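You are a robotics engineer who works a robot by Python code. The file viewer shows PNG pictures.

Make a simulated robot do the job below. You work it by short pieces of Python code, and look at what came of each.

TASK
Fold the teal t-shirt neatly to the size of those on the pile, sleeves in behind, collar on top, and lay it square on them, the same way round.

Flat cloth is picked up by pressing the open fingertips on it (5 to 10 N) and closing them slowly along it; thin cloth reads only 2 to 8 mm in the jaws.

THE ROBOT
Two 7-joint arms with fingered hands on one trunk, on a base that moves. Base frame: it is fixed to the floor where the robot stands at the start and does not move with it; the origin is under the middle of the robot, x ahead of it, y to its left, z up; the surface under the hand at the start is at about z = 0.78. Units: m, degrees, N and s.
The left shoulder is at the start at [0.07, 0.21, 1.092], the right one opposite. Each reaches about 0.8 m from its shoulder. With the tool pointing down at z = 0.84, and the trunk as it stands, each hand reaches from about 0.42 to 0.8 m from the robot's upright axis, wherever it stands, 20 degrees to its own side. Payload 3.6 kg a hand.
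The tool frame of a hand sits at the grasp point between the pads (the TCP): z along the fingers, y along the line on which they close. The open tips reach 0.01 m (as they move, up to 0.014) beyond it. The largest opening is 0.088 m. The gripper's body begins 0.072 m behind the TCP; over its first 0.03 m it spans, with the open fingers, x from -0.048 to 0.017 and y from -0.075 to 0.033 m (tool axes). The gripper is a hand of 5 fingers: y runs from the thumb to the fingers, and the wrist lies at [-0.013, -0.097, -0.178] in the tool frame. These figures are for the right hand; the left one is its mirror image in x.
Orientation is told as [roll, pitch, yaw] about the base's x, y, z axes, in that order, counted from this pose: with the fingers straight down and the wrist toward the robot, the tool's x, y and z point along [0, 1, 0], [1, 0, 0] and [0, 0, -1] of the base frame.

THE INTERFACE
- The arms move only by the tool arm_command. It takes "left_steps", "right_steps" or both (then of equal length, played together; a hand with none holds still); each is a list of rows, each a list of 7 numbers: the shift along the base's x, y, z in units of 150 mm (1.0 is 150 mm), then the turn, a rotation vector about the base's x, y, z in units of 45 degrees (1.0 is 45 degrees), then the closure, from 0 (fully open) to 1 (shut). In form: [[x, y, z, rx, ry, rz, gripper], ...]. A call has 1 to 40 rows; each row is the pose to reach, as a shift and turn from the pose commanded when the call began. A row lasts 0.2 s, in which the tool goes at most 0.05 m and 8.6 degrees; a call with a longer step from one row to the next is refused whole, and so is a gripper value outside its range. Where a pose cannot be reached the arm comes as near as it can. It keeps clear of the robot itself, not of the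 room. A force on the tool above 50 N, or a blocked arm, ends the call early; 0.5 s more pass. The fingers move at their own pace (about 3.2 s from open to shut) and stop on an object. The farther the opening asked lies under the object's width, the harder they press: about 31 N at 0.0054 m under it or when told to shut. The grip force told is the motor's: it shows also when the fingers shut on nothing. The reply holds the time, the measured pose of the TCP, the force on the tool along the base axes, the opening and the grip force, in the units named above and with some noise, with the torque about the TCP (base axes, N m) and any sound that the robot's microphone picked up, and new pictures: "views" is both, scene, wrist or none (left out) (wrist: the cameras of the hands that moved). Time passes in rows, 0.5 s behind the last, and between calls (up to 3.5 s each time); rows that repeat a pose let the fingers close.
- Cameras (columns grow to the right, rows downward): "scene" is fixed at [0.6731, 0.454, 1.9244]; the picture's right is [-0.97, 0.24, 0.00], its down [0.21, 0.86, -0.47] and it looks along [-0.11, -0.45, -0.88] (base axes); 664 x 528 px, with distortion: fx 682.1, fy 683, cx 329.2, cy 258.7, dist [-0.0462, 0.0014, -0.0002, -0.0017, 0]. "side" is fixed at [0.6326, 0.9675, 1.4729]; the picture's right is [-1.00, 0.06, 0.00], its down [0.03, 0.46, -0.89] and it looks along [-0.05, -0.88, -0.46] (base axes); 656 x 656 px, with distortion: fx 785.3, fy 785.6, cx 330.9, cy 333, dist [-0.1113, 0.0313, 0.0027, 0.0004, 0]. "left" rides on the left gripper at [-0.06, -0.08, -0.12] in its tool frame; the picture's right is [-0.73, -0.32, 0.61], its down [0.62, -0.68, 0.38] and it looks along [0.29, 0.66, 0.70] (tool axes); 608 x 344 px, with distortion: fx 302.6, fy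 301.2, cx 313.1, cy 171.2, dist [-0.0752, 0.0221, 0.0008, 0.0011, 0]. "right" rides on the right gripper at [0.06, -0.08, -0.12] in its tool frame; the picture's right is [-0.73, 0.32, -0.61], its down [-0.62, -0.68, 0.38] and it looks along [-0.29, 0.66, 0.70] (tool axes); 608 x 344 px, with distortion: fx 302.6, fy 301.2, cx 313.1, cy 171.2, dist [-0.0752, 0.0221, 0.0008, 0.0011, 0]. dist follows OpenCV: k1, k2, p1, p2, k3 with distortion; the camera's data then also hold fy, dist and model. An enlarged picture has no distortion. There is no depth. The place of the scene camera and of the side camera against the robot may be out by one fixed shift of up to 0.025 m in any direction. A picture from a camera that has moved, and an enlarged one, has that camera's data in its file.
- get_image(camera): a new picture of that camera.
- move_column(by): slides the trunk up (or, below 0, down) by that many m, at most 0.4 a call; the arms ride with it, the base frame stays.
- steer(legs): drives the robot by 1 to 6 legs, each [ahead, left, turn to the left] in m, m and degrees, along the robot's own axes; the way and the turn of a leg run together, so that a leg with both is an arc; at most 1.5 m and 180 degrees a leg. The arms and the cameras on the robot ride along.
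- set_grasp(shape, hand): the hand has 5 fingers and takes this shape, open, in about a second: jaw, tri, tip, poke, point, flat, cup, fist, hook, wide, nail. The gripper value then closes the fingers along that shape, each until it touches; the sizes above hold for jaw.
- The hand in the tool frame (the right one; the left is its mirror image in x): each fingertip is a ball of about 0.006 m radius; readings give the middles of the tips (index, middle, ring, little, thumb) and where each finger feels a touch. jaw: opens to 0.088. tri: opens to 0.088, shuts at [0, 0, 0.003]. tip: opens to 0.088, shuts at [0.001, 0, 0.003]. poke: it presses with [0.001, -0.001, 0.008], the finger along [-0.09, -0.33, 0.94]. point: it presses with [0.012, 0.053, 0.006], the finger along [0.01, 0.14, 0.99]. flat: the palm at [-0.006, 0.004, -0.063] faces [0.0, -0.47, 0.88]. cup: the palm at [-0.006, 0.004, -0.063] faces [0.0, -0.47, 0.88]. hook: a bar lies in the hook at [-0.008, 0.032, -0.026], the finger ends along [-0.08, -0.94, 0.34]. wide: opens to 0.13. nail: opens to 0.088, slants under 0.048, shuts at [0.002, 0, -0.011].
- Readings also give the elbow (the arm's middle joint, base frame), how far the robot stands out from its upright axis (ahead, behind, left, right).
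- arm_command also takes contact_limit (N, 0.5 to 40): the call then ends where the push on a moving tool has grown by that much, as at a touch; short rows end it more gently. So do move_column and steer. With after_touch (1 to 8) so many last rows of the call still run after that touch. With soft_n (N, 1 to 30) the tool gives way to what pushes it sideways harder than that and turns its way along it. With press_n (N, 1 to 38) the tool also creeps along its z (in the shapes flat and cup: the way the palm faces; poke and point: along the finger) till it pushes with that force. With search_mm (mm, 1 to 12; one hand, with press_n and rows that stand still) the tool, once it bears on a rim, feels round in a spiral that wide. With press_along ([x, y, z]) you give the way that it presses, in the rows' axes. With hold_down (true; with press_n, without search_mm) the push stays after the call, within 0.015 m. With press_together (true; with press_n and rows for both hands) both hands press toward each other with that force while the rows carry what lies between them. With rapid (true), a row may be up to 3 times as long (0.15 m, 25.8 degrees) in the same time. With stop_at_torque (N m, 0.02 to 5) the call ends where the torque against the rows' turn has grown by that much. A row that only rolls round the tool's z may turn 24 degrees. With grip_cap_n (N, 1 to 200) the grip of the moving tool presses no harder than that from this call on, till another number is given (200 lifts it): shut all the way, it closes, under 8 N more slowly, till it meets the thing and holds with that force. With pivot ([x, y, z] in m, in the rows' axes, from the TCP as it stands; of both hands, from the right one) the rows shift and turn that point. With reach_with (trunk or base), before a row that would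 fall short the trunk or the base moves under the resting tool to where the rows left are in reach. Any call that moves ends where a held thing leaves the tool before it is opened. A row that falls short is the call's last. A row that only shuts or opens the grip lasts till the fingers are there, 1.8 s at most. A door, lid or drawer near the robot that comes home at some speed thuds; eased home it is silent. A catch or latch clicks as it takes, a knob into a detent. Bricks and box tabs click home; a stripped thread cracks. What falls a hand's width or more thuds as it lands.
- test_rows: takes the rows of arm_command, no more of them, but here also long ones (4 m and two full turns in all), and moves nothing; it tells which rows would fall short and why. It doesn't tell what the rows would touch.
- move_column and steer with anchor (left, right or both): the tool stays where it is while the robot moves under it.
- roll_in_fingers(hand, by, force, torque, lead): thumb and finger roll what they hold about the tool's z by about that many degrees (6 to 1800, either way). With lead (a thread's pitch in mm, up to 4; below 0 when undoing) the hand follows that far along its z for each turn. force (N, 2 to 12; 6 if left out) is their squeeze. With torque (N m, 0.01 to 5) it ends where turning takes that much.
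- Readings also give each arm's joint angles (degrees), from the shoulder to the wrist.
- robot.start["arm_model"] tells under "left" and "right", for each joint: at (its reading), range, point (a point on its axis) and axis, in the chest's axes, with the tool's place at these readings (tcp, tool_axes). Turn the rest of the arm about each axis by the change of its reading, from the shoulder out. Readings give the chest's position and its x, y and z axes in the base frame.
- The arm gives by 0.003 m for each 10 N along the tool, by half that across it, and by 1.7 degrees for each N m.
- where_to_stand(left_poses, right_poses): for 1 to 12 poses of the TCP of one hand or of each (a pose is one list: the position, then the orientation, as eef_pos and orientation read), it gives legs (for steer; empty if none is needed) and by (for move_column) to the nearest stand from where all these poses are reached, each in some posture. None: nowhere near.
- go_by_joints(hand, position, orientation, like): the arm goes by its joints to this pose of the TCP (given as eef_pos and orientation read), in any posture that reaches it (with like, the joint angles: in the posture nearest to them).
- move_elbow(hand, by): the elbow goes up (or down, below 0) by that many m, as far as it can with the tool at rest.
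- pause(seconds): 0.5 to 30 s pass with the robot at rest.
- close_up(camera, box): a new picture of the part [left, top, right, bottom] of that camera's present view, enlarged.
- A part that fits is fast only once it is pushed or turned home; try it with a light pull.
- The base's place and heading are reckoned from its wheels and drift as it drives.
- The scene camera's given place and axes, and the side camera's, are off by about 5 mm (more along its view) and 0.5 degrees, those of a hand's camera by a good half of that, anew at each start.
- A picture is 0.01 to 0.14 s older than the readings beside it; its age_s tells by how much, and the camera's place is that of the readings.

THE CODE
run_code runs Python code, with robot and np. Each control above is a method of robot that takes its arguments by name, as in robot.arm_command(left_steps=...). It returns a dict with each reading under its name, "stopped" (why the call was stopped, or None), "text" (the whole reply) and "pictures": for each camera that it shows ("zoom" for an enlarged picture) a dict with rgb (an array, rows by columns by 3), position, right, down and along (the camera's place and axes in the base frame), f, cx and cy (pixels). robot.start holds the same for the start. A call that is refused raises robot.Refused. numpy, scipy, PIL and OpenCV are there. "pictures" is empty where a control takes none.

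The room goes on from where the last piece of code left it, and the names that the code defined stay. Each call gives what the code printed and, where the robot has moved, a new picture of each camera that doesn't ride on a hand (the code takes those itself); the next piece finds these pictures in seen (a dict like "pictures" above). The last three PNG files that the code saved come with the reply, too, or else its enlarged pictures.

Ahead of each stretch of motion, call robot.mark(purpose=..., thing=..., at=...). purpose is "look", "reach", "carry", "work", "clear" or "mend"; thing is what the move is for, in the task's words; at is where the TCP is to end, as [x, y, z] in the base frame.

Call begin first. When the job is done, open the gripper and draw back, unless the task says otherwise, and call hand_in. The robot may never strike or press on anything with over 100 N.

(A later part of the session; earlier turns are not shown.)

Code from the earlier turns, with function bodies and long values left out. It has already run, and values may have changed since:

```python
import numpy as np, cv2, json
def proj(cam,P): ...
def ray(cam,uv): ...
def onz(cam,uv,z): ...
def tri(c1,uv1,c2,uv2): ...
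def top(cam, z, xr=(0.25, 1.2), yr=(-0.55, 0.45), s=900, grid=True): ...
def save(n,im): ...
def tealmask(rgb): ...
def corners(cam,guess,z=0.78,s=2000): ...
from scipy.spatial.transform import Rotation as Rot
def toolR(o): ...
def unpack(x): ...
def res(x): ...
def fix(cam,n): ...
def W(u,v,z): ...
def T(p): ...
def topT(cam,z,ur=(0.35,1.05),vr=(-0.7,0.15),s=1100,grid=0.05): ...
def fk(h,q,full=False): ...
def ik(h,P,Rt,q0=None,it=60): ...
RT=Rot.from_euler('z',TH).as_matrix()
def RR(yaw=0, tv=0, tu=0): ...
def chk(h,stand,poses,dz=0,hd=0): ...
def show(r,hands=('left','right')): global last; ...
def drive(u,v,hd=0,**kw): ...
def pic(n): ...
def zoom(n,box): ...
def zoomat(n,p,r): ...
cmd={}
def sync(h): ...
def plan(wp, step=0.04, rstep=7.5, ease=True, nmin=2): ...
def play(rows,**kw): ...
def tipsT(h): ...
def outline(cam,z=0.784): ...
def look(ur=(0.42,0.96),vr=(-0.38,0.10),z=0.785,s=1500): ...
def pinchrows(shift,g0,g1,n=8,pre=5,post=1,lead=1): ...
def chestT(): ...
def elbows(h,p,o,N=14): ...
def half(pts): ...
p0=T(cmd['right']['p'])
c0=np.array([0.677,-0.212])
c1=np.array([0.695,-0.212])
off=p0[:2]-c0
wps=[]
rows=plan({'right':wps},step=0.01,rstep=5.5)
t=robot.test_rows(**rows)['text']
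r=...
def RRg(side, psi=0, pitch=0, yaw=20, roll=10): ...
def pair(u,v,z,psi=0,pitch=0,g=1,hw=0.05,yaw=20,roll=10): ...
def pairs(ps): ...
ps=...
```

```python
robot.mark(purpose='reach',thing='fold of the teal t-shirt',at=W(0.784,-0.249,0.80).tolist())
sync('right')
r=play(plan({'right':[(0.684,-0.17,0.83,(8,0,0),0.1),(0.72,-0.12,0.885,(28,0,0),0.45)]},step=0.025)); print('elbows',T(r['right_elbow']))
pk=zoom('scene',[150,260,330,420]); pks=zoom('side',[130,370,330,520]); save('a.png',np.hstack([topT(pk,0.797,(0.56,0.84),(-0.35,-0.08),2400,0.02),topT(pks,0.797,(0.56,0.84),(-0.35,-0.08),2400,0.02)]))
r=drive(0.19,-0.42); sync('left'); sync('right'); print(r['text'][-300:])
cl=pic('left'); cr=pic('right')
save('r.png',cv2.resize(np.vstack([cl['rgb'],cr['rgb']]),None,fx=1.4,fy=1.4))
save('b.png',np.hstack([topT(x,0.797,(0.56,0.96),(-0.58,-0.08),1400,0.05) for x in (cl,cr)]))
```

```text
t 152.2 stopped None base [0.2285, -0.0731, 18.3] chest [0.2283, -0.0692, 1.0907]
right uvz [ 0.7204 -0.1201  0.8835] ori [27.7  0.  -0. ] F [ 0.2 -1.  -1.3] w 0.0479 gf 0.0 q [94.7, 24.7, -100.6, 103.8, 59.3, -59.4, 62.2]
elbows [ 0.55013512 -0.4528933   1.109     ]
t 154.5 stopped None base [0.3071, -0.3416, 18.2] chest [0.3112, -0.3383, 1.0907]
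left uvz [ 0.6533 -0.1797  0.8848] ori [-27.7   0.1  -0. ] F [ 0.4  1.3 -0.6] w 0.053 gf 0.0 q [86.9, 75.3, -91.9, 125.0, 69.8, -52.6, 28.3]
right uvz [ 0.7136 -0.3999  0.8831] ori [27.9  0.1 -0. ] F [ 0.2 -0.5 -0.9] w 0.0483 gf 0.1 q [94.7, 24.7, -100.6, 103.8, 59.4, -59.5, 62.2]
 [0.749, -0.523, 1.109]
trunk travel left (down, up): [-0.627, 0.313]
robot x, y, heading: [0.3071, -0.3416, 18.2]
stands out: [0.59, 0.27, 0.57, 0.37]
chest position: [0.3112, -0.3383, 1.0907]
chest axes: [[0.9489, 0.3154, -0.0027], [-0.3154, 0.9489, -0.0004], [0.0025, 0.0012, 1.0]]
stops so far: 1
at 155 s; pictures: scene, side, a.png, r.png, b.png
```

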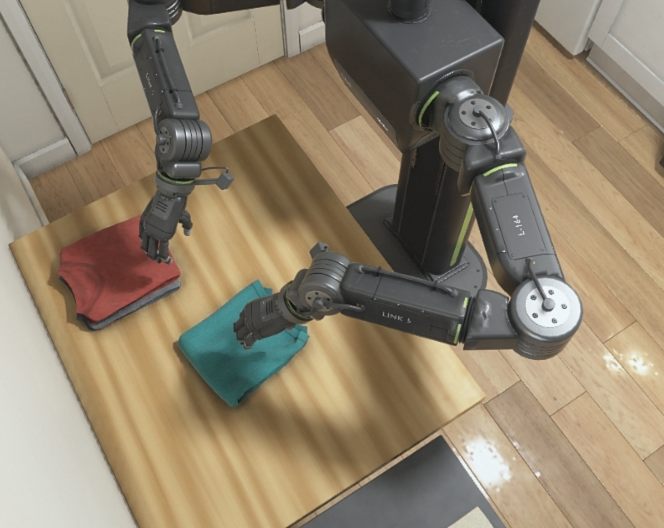

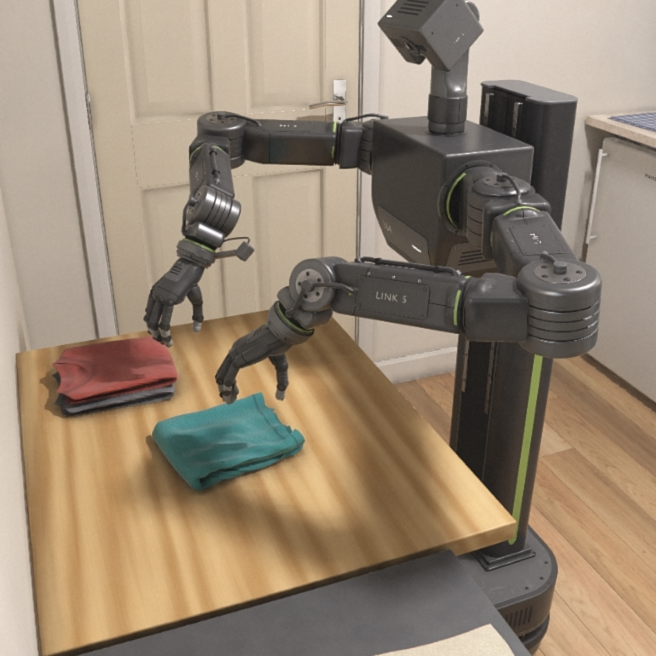

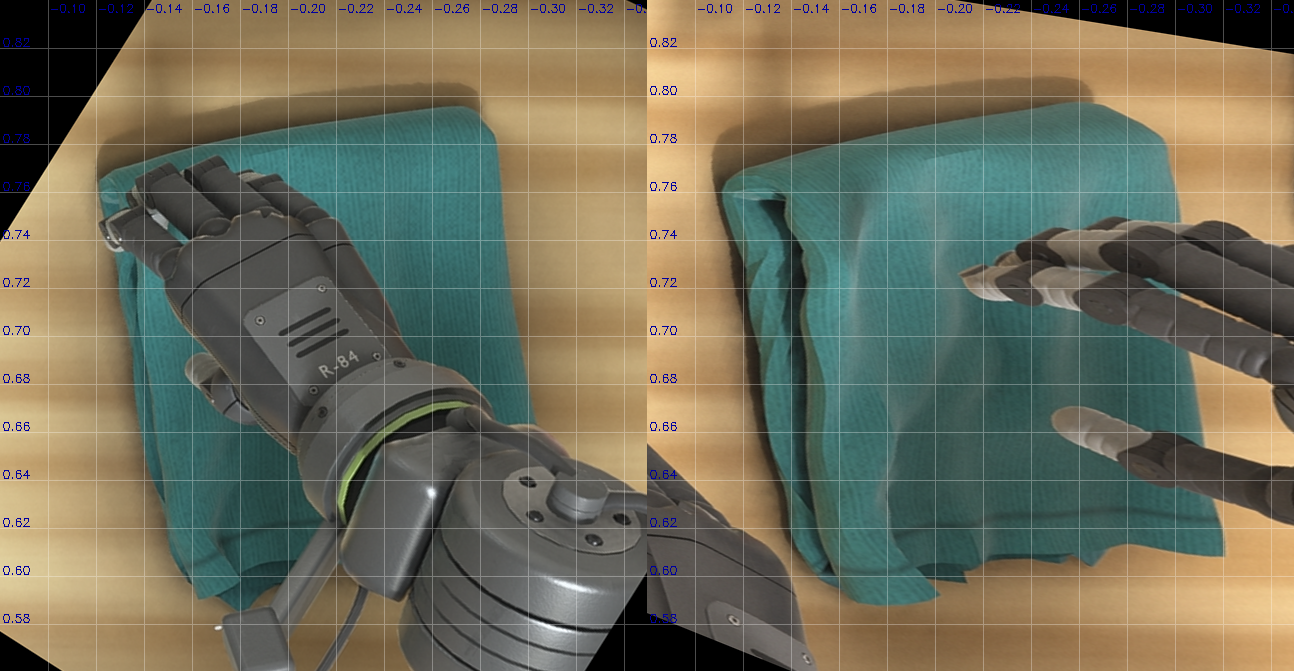

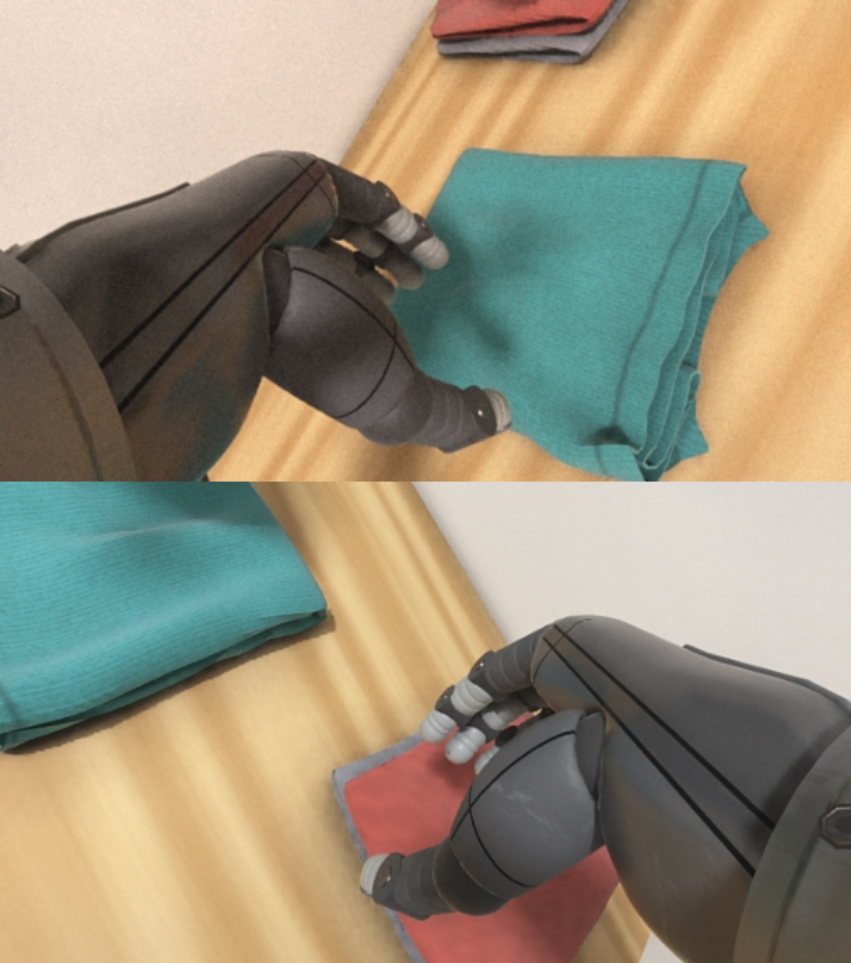

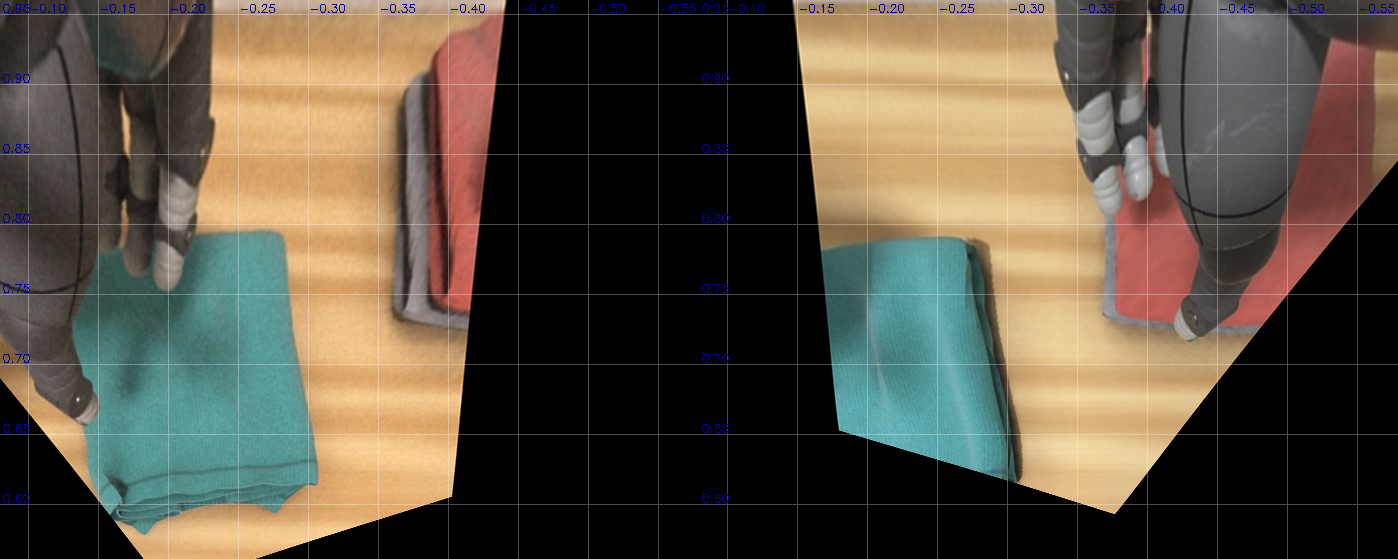

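```python
ims=[];Z={}
for h in('left','right'):
    for n in('scene','side'):
        tp=tipsT(h); z=zoomat(n,tp[[0,4]].mean(0),0.06); Z[h,n]=z; im=z['rgb'].copy()
        for p in tp: q=proj(z,W(*p)); cv2.circle(im,(int(q[0]),int(q[1])),4,(255,0,0),-1)
        print(h,n,proj(z,W(*tp[0])).round(),proj(z,W(*tp[4])).round())
        ims.append(cv2.copyMakeBorder(im,0,656-im.shape[0],0,664-im.shape[1],0))
save('a.png',np.hstack(ims[:2])); save('b.png',np.hstack(ims[2:]))
```

```text
left scene [156. 267.] [515. 262.]
left side [158. 316.] [506. 345.]
right scene [251. 407.] [423. 131.]
right side [216. 402.] [454. 268.]
at 155 s; pictures: a.png, b.png
```

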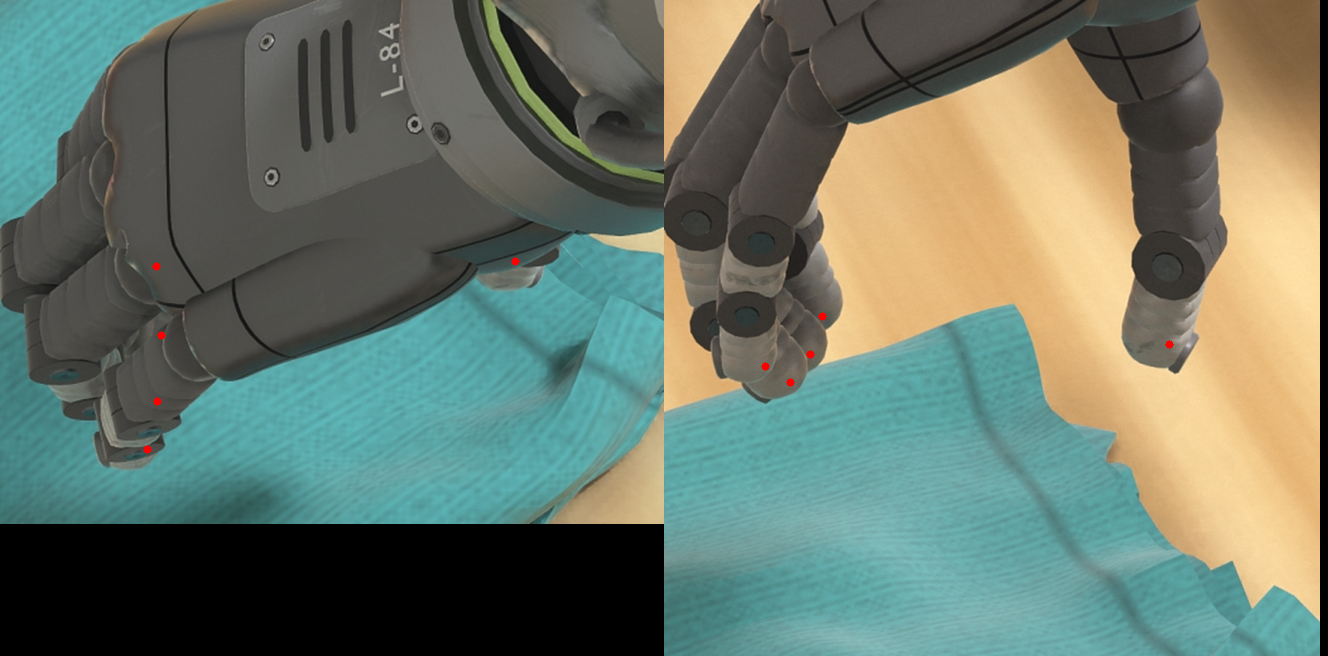

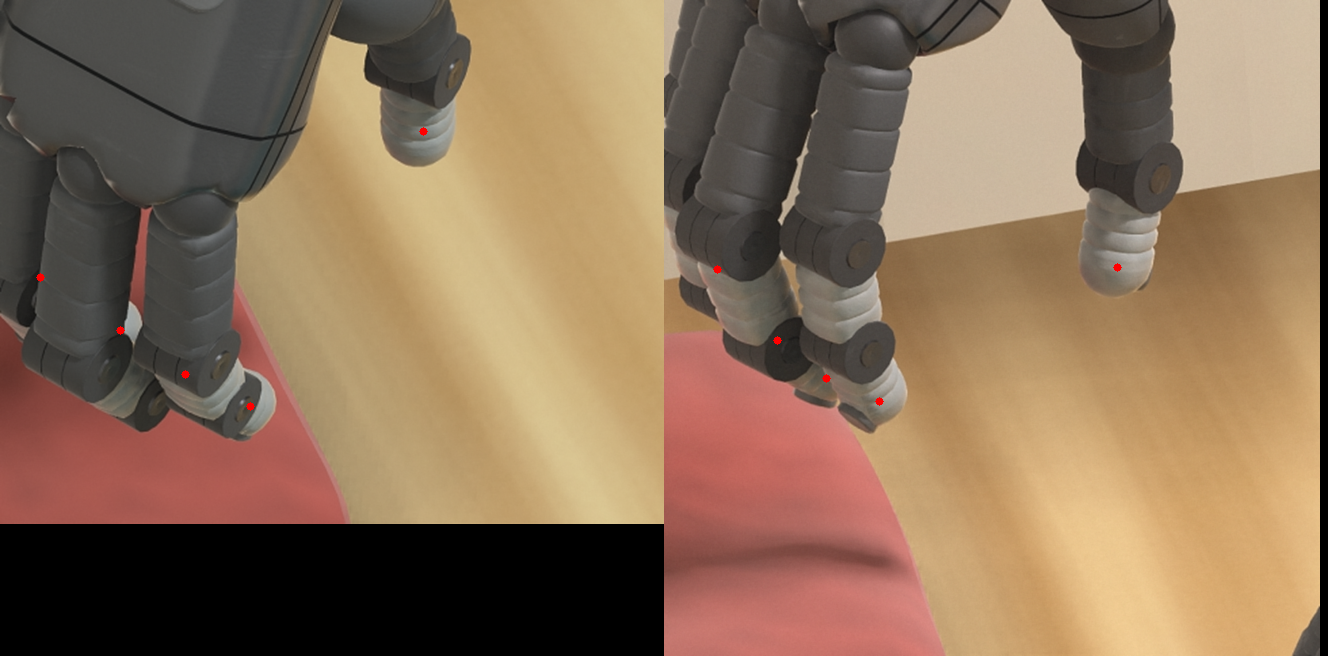

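```python
psi=9.5; ax=np.array([np.cos(np.radians(psi)),np.sin(np.radians(psi))]); pc=np.array([0.7835,-0.202])-0.010*ax
P1=pair(pc[0]-0.005,pc[1],0.86,psi,5,0.6,0.056); P2=pair(pc[0],pc[1],0.822,psi,8,0.635,0.052)
rows=plan(pairs([P1,P2]),step=0.025)
t=robot.test_rows(**rows)['text']; print(t[:100])
if t.startswith('every row'):
    r=play(rows); print('elbows',T(r['left_elbow']),T(r['right_elbow'])); print(tipsT('left').round(3),tipsT('right').round(3))
    c=pic('left'); d=pic('right'); save('r.png',cv2.resize(np.vstack([c['rgb'],d['rgb']]),None,fx=1.4,fy=1.4)); save('s.png',zoomat('side',(0.76,-0.2,0.81),0.10)['rgb'])
```

```text
every row is in reach
left fingertips at the last pose, as now bent (base frame): [[0.806, 0.096, 0.
t 157.7 stopped None base [0.3071, -0.3416, 18.2] chest [0.3115, -0.3369, 1.0908]
left uvz [ 0.7654 -0.1526  0.8215] ori [ -9.2   6.1 -11.1] F [ 0.9  2.1 -1. ] w 0.033 gf 0.1 q [79.6, 59.8, -91.8, 92.2, 79.3, -44.9, 29.6]
right uvz [ 0.7823 -0.256   0.8215] ori [28.1  9.6  8.8] F [-0.6 -1.7 -0.5] w 0.033 gf 0.2 q [81.6, -5.4, -94.6, 52.4, 76.4, -48.0, 37.7]
elbows [0.43194787 0.04068219 1.058     ] [ 0.55461905 -0.57242528  1.044     ]
[[ 0.786 -0.162  0.819]
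 [ 0.788 -0.148  0.815]
 [ 0.79  -0.134  0.815]
 [ 0.796 -0.12   0.823]
 [ 0.742 -0.148  0.821]] [[ 0.799 -0.241  0.818]
 [ 0.805 -0.253  0.816]
 [ 0.812 -0.265  0.815]
 [ 0.822 -0.277  0.822]
 [ 0.763 -0.267  0.822]]
at 158 s; pictures: scene, side, r.png, s.png
```

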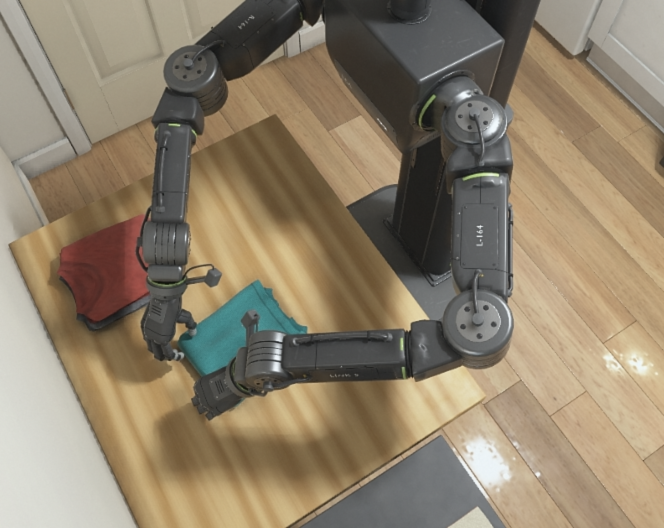

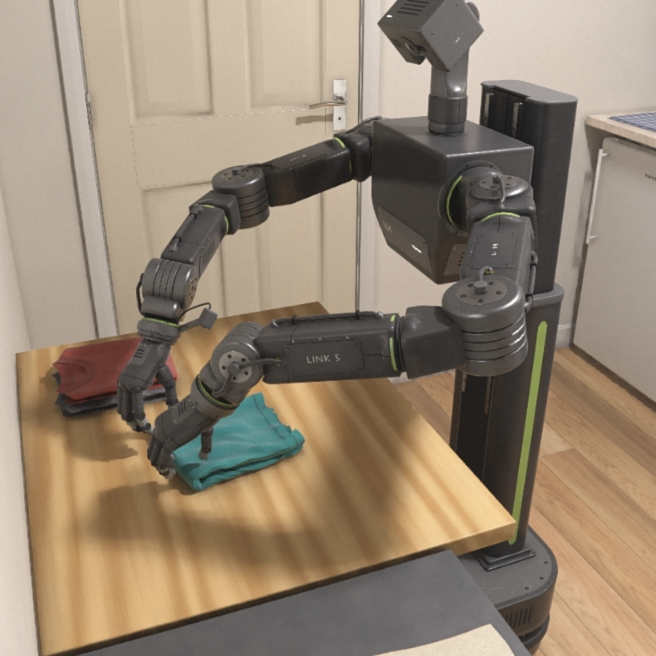

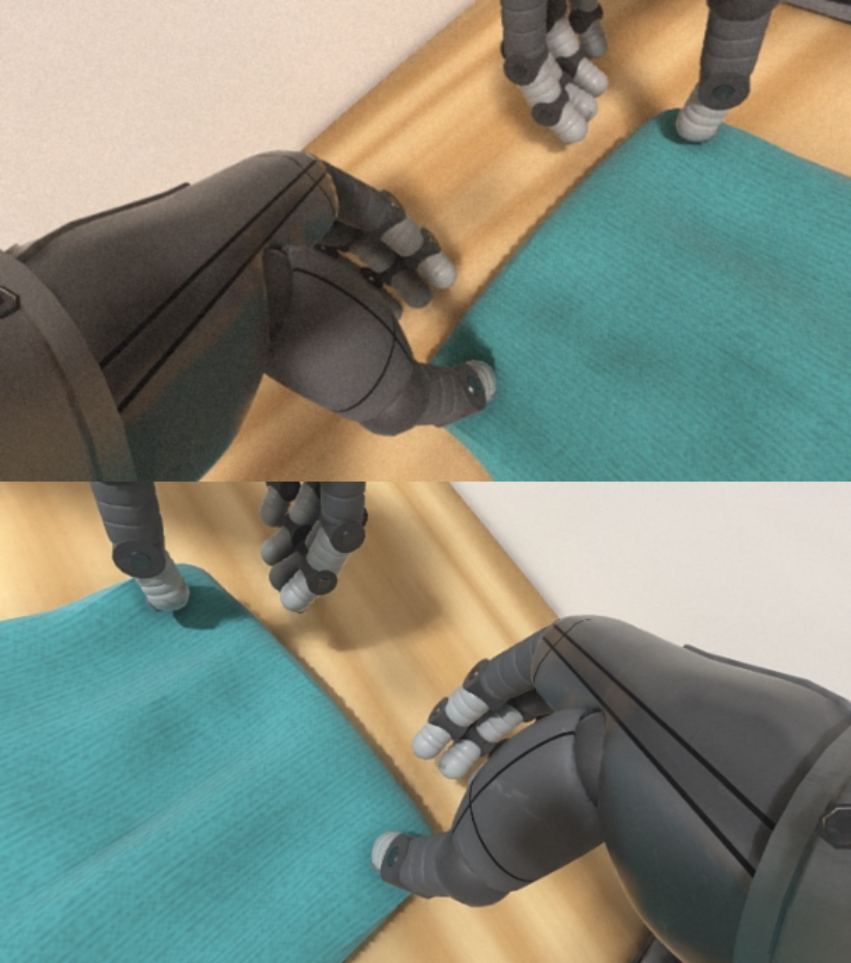

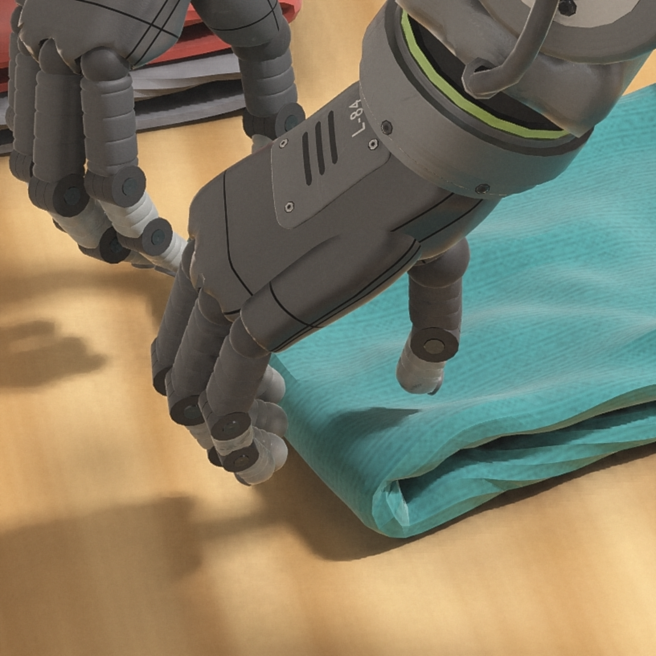

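```python
r=play(plan(pairs([pair(pc[0]+0.001,pc[1]+0.001,0.7965,psi,8,0.635,0.051)]),step=0.007))
robot.mark(purpose='work',thing='pinch the fold of the teal t-shirt',at=W(0.772,-0.257,0.793).tolist())
def ty(h): v=(RT.T@cmd[h]['R'])[:,1].copy(); v[2]=0; return v/np.linalg.norm(v)
r=play({h+'_steps':pinchrows(-0.011*ty(h),0.635,1.0,n=9,pre=4,post=2) for h in('left','right')},press_n=6,grip_cap_n=10)
print(r['left_fingertips'],r['right_fingertips'])
c=pic('left'); d=pic('right'); save('r.png',cv2.resize(np.vstack([c['rgb'],d['rgb']]),None,fx=1.4,fy=1.4)); save('s.png',zoomat('side',(0.75,-0.17,0.80),0.07)['rgb'])
```

```text
t 158.9 stopped None base [0.3071, -0.3416, 18.2] chest [0.3111, -0.337, 1.0908]
left uvz [ 0.766  -0.1527  0.7974] ori [ -9.2   6.1 -11.1] F [1.5 1.9 0.6] w 0.0333 gf 0.1 q [76.9, 58.6, -92.2, 90.3, 78.2, -42.1, 29.4]
right uvz [ 0.7833 -0.2547  0.7974] ori [28.1  9.6  8.8] F [-0.2 -1.9  1.4] w 0.0333 gf 0.0 q [78.8, -6.9, -94.8, 48.9, 75.7, -46.0, 35.8]
t 162.3 stopped None base [0.3071, -0.3416, 18.2] chest [0.3106, -0.3377, 1.0908]
left uvz [ 0.7552 -0.1526  0.7933] ori [ -9.2   5.9 -11.3] F [3.  1.1 4.9] w 0.0139 gf 9.6 q [76.0, 60.2, -92.3, 92.8, 76.3, -41.3, 31.0]
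right uvz [ 0.7724 -0.2581  0.7943] ori [28.1  9.6  8.9] F [ 1.1 -0.6  5.3] w 0.0126 gf 10.1 q [78.7, -4.5, -95.7, 54.3, 73.0, -45.8, 40.2]
[[-0.0046, 0.0126, 0.0034], [0.0083, 0.0117, 0.0028], [0.0229, 0.0098, 0.0011], [0.0345, 0.0104, -0.0096], [-0.0018, -0.0038, -0.0011]] [[0.005, 0.0125, 0.0027], [-0.0086, 0.0136, 0.0025], [-0.0232, 0.0096, 0.0014], [-0.036, 0.0102, -0.0103], [0.0025, -0.0042, 0.0001]]
at 162 s; pictures: scene, side, r.png, s.png
```

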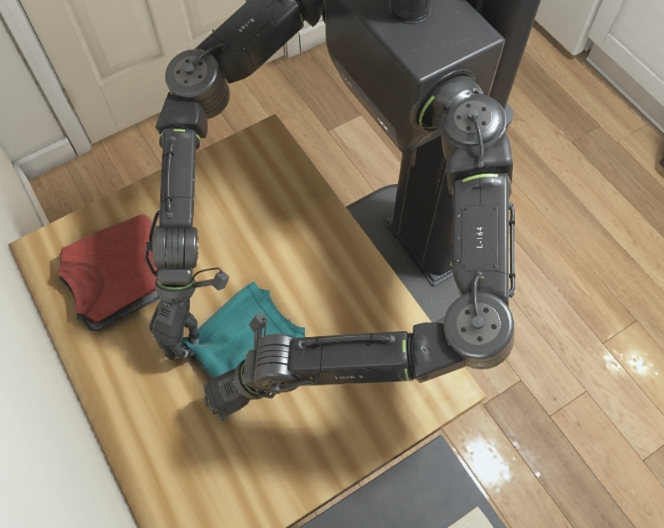

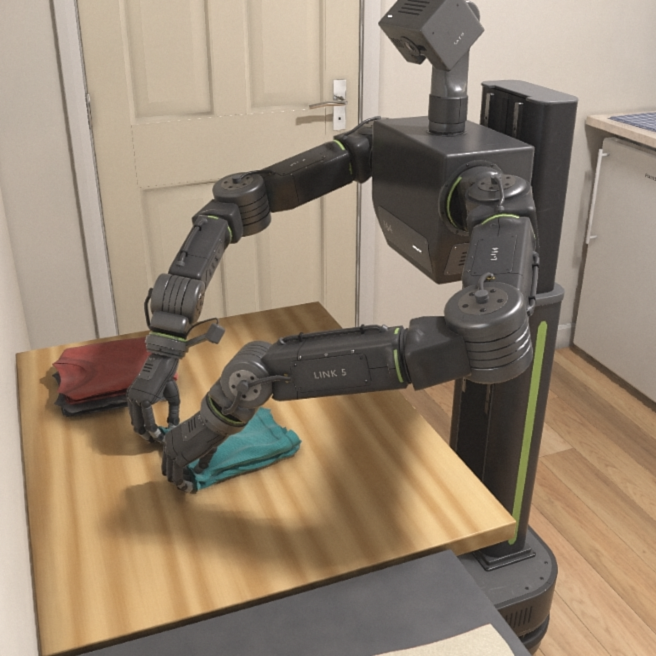

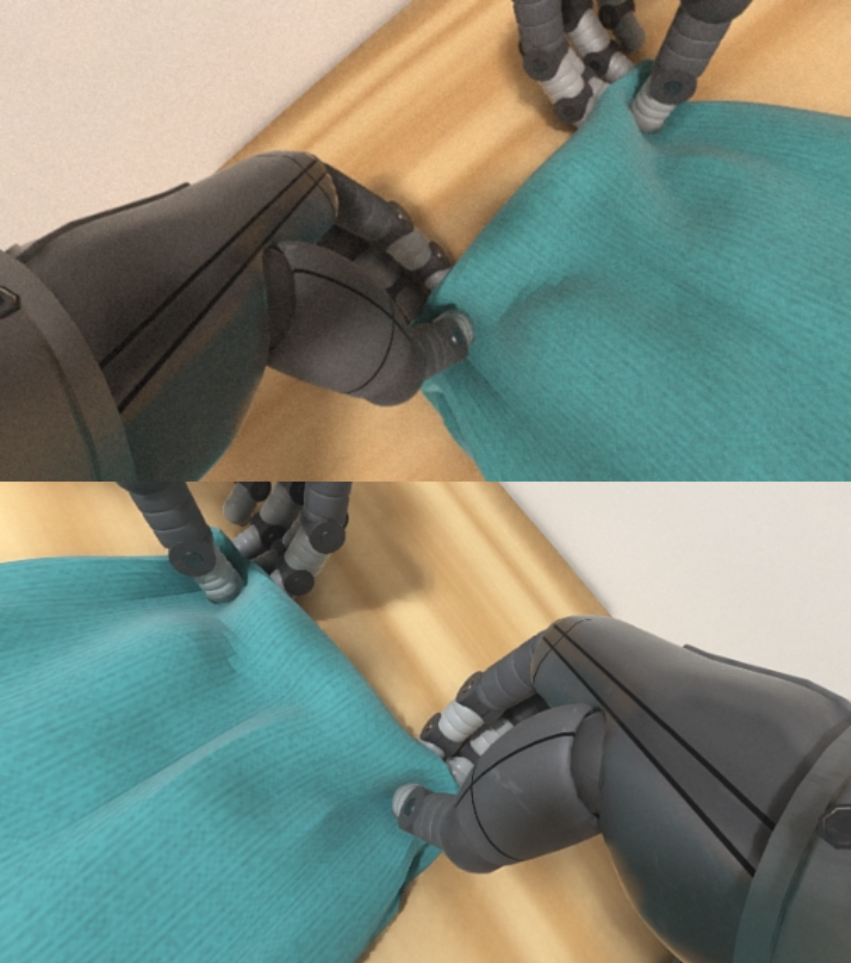

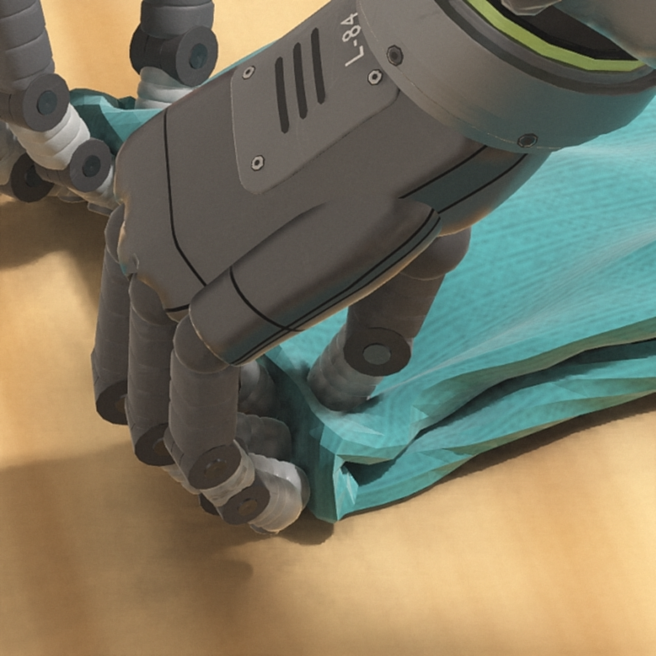

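```python
robot.mark(purpose='carry',thing='folded teal t-shirt',at=W(0.745,-0.517,0.84).tolist())
HW=0.0535
rows=plan(pairs([pair(0.764,-0.2054,0.83,9.3,6,1,HW),pair(0.764,-0.2054,0.905,8,0,1,HW)]),step=0.014)
r=play(rows); print('elbows',T(r['left_elbow']),T(r['right_elbow']))
c=pic('left'); d=pic('right'); save('r.png',cv2.resize(np.vstack([c['rgb'],d['rgb']]),None,fx=1.4,fy=1.4)); save('s.png',zoomat('side',(0.73,-0.2,0.85),0.13)['rgb'])
```

```text
t 164.5 stopped None base [0.3071, -0.3416, 18.2] chest [0.3113, -0.3369, 1.0931]
left uvz [ 0.7564 -0.1519  0.9015] ori [-12.1  -1.3 -10. ] F [ 0.7  0.5 -1.9] w 0.0095 gf 9.9 q [83.8, 66.1, -86.2, 102.7, 75.3, -48.8, 32.3]
right uvz [ 0.7718 -0.2595  0.9028] ori [28.   1.2  9.5] F [-0.2 -0.  -0.5] w 0.0122 gf 10.1 q [87.9, 1.5, -91.0, 70.8, 63.6, -53.8, 52.9]
  off left [-0.0001  0.0005 -0.0035]
elbows [0.40537603 0.05901079 1.079     ] [ 0.56254201 -0.60878772  1.082     ]
at 165 s; pictures: scene, side, r.png, s.png
```

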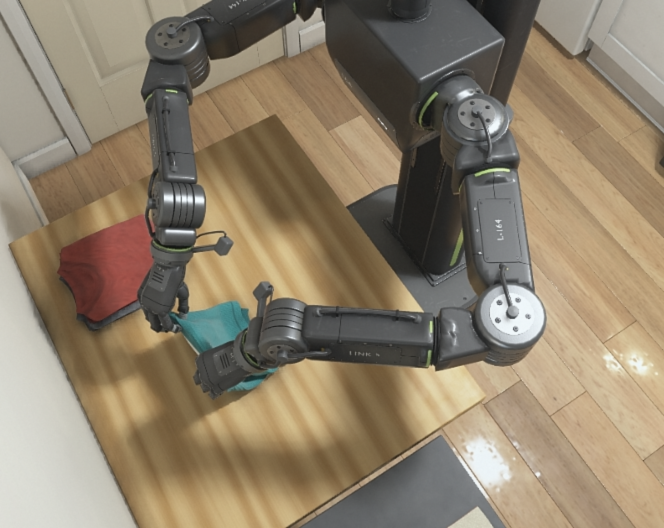

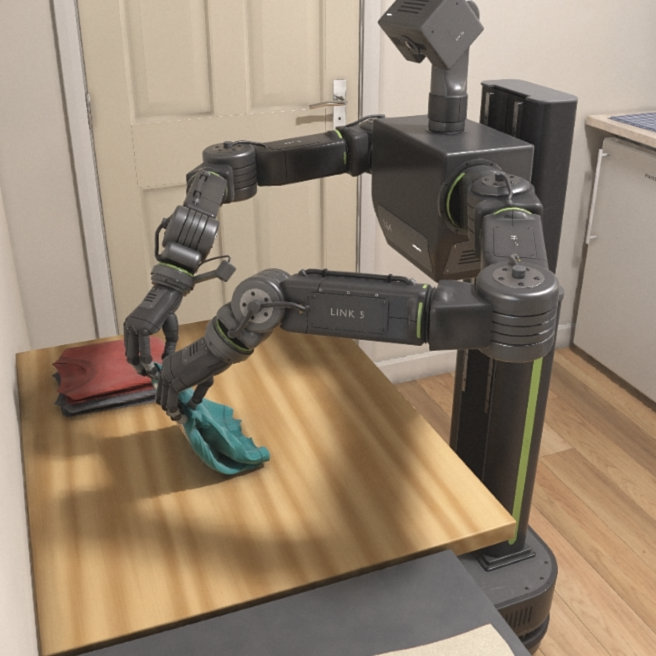

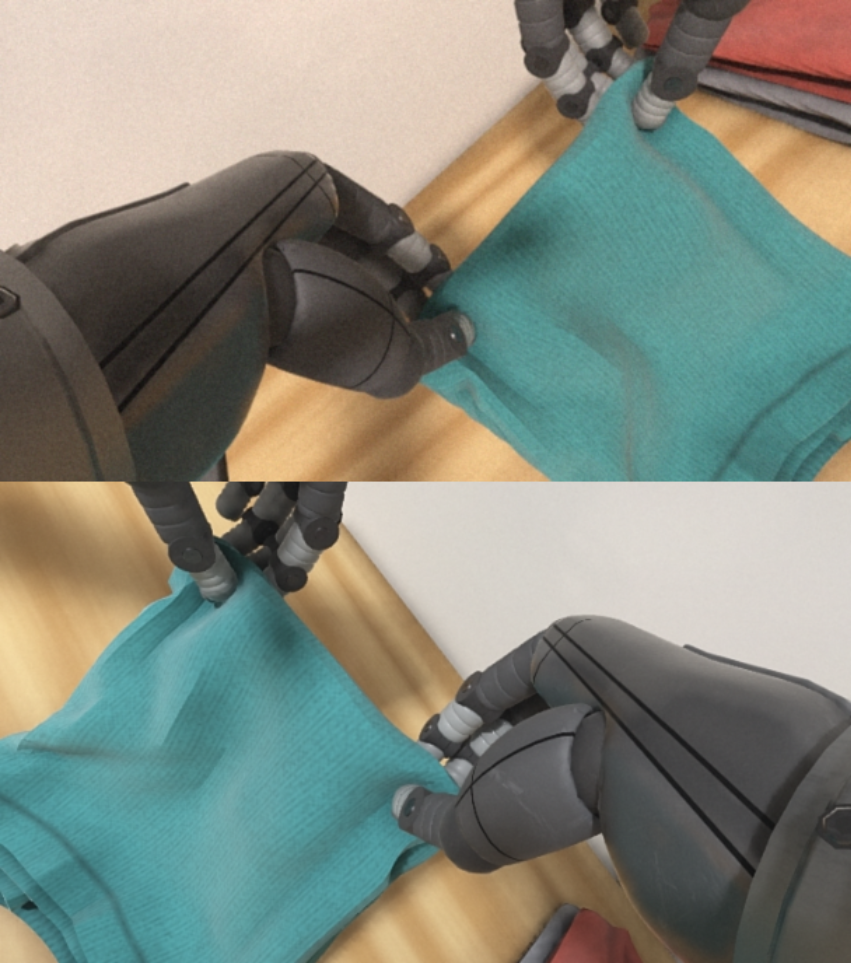

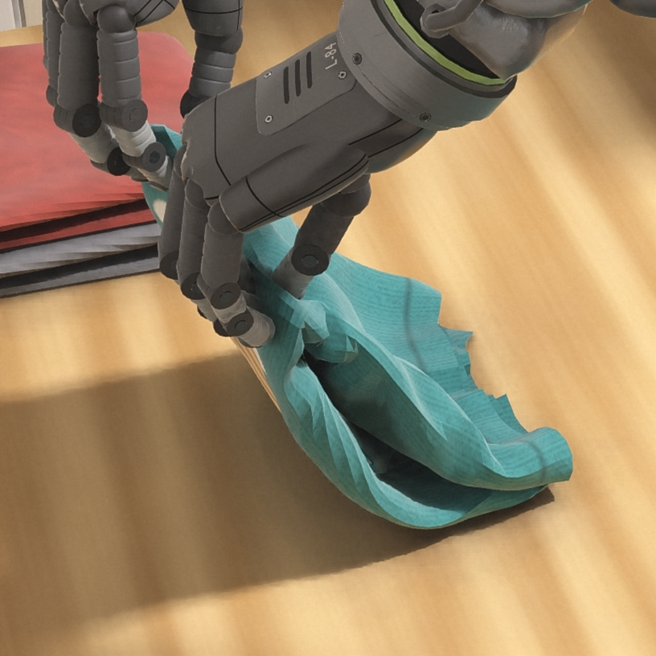

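```python
sync('left');sync('right')
rows=plan(pairs([pair(0.768,-0.208,0.975,6,-3,1,HW),pair(0.79,-0.25,1.035,2,-6,1,HW)]),step=0.016)
r=play(rows); print('elbows',T(r['left_elbow']),T(r['right_elbow']))
c=pic('left'); d=pic('right'); save('r.png',cv2.resize(np.vstack([c['rgb'],d['rgb']]),None,fx=1.4,fy=1.4)); zs=zoomat('side',(0.79,-0.25,0.93),0.14); save('s.png',zs['rgb']); zc=zoomat('scene',(0.79,-0.25,0.93),0.16); save('t.png',zc['rgb'])
```

```text
t 167.5 stopped None base [0.3071, -0.3416, 18.2] chest [0.3116, -0.3372, 1.0901]
left uvz [ 0.7875 -0.1967  1.0349] ori [-18.9  -6.3  -9.7] F [ 0.9  0.4 -1.6] w 0.0082 gf 10.4 q [96.7, 57.1, -80.3, 96.6, 83.0, -59.7, 26.3]
right uvz [ 0.7915 -0.3029  1.0347] ori [23.1 -5.2 10.4] F [-0.8 -1.3 -0.8] w 0.0119 gf 10.3 q [99.4, 7.5, -83.9, 75.6, 66.7, -63.5, 54.1]
elbows [0.44396842 0.03246598 1.117     ] [ 0.55907896 -0.64136083  1.143     ]
at 168 s; pictures: scene, side, r.png, s.png, t.png
```

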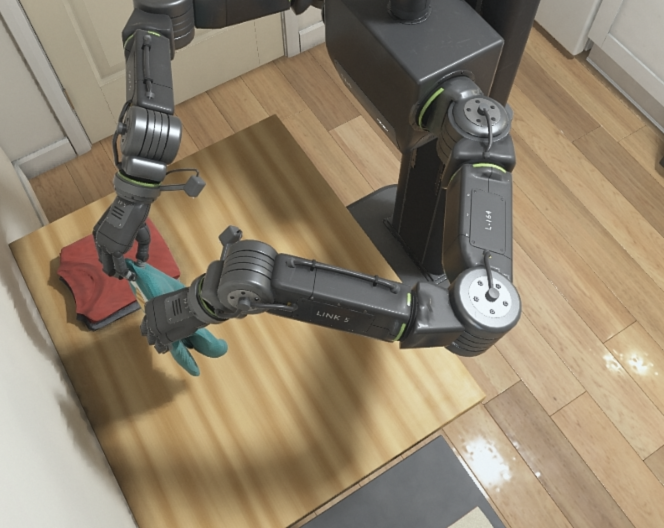

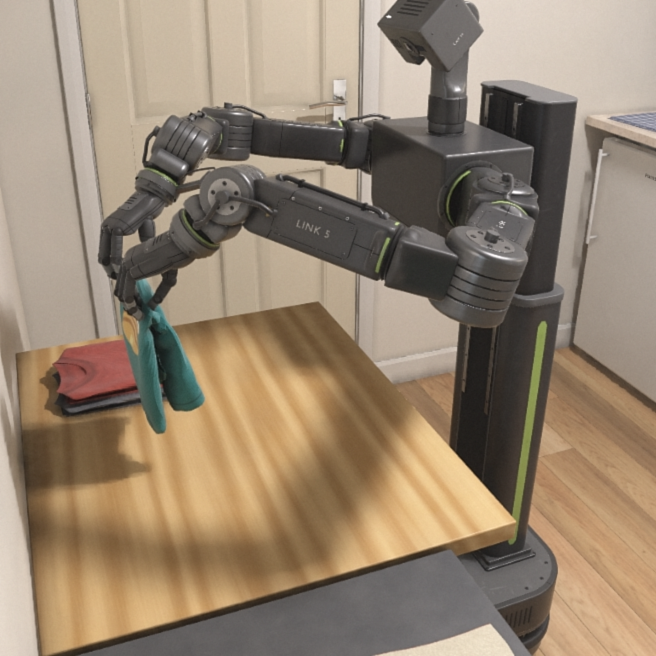

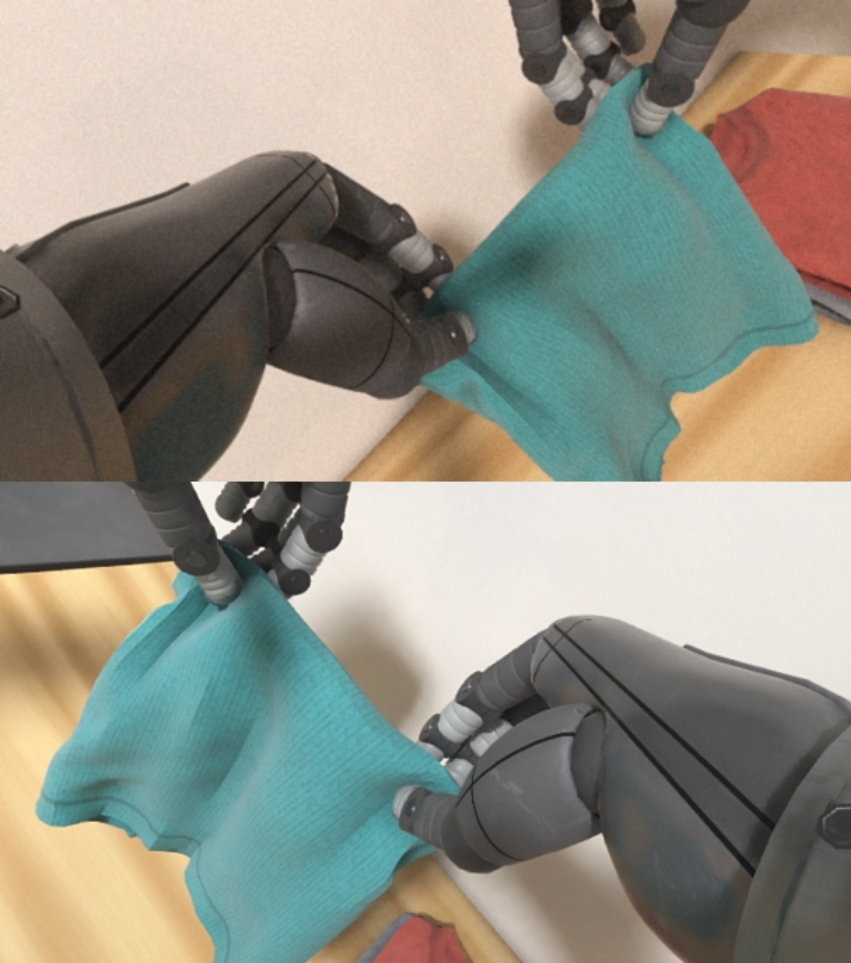

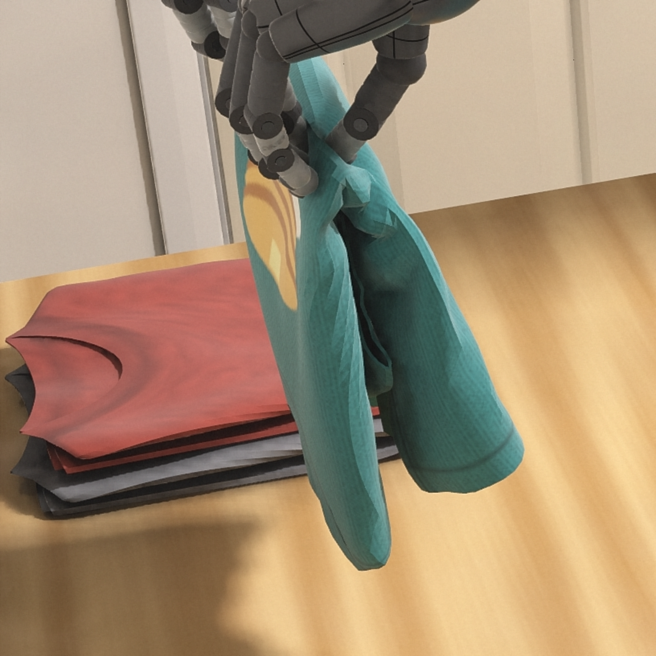

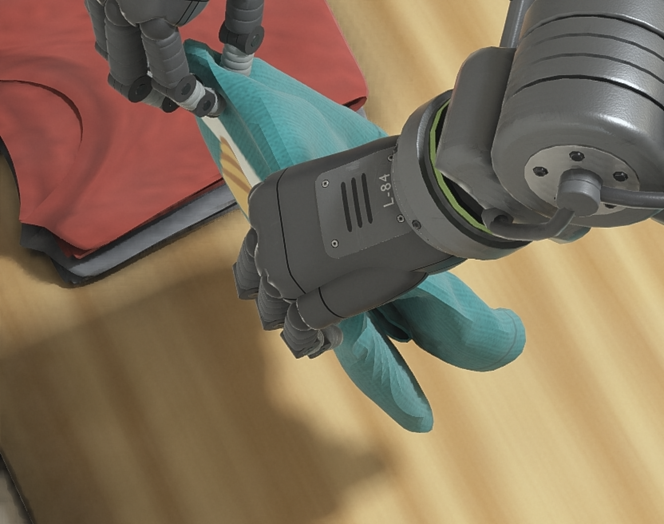

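```python
for k,(a,b) in {'shoulderL':((424,431),(372,568)),'hemL':((482,370),(450,492)),'hemL outer':((525,335),(523,455))}.items():
    p,e=tri(zc,a,zs,b); print(k,T(p).round(3),round(e,4))
cl=pic('left'); cr=pic('right')
# hem corners from the hand cameras
for k,(a,b) in {'hem mid':((672/1.4,392/1.4),(190/1.4,(858-481.6)/1.4))}.items():
    p,e=tri(cl,a,cr,b); print(k,T(p).round(3),round(e,4))
for z in (0.86,0.875,0.89):
    print(z,'hemR (left cam)',T(onz(cl,(815/1.4,338/1.4),z)).round(3),'hemL (right cam)',T(onz(cr,(38/1.4,(820-481.6)/1.4),z)).round(3))
```

```text
shoulderL [ 0.793 -0.183  0.852] 0.0022
hemL [ 0.757 -0.185  0.879] 0.0045
hemL outer [ 0.728 -0.185  0.891] 0.0016
hem mid [ 0.763 -0.245  0.892] 0.0033
0.86 hemR (left cam) [ 0.738 -0.323  0.86 ] hemL (right cam) [ 0.72  -0.175  0.86 ]
0.875 hemR (left cam) [ 0.735 -0.317  0.875] hemL (right cam) [ 0.719 -0.181  0.875]
0.89 hemR (left cam) [ 0.732 -0.311  0.89 ] hemL (right cam) [ 0.717 -0.188  0.89 ]
at 169 s; pictures: none, as the robot has not moved
```

```python
rows=plan(pairs([pair(0.83,-0.36,1.04,0,-20,1,HW),pair(0.89,-0.4625,1.03,0,-38,1,HW)]),step=0.02)
t=robot.test_rows(**rows)['text']; print(t[:100])
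if t.startswith('every row'):
    r=play(rows); print('elbows',T(r['left_elbow']),T(r['right_elbow']))
    c=pic('left'); d=pic('right'); save('r.png',cv2.resize(np.vstack([c['rgb'],d['rgb']]),None,fx=1.4,fy=1.4)); zs=zoomat('side',(0.87,-0.46,0.91),0.15); save('s.png',zs['rgb']); zc=zoomat('scene',(0.87,-0.46,0.90),0.18); save('t.png',zc['rgb'])
```

```text
every row is in reach
left fingertips at the last pose, as now bent (base frame): [[0.984, -0.114, 1
t 172.5 stopped None base [0.3071, -0.3416, 18.2] chest [0.3125, -0.3388, 1.0883]
left uvz [ 0.8898 -0.4085  1.0305] ori [-27.7 -37.3 -12.5] F [-0.2 -0.6 -1.8] w 0.0085 gf 9.8 q [87.4, 26.5, -82.1, 86.4, 25.3, -43.8, 59.6]
right uvz [ 0.8902 -0.5155  1.0299] ori [ 27.8 -37.2  13. ] F [ 0.2 -1.2 -0.9] w 0.0119 gf 10.2 q [89.2, 39.0, -84.9, 90.7, 31.1, -35.8, 56.3]
elbows [ 0.54269362 -0.09840547  1.08      ] [ 0.51235291 -0.80076182  1.087     ]
at 173 s; pictures: scene, side, r.png, s.png, t.png
```

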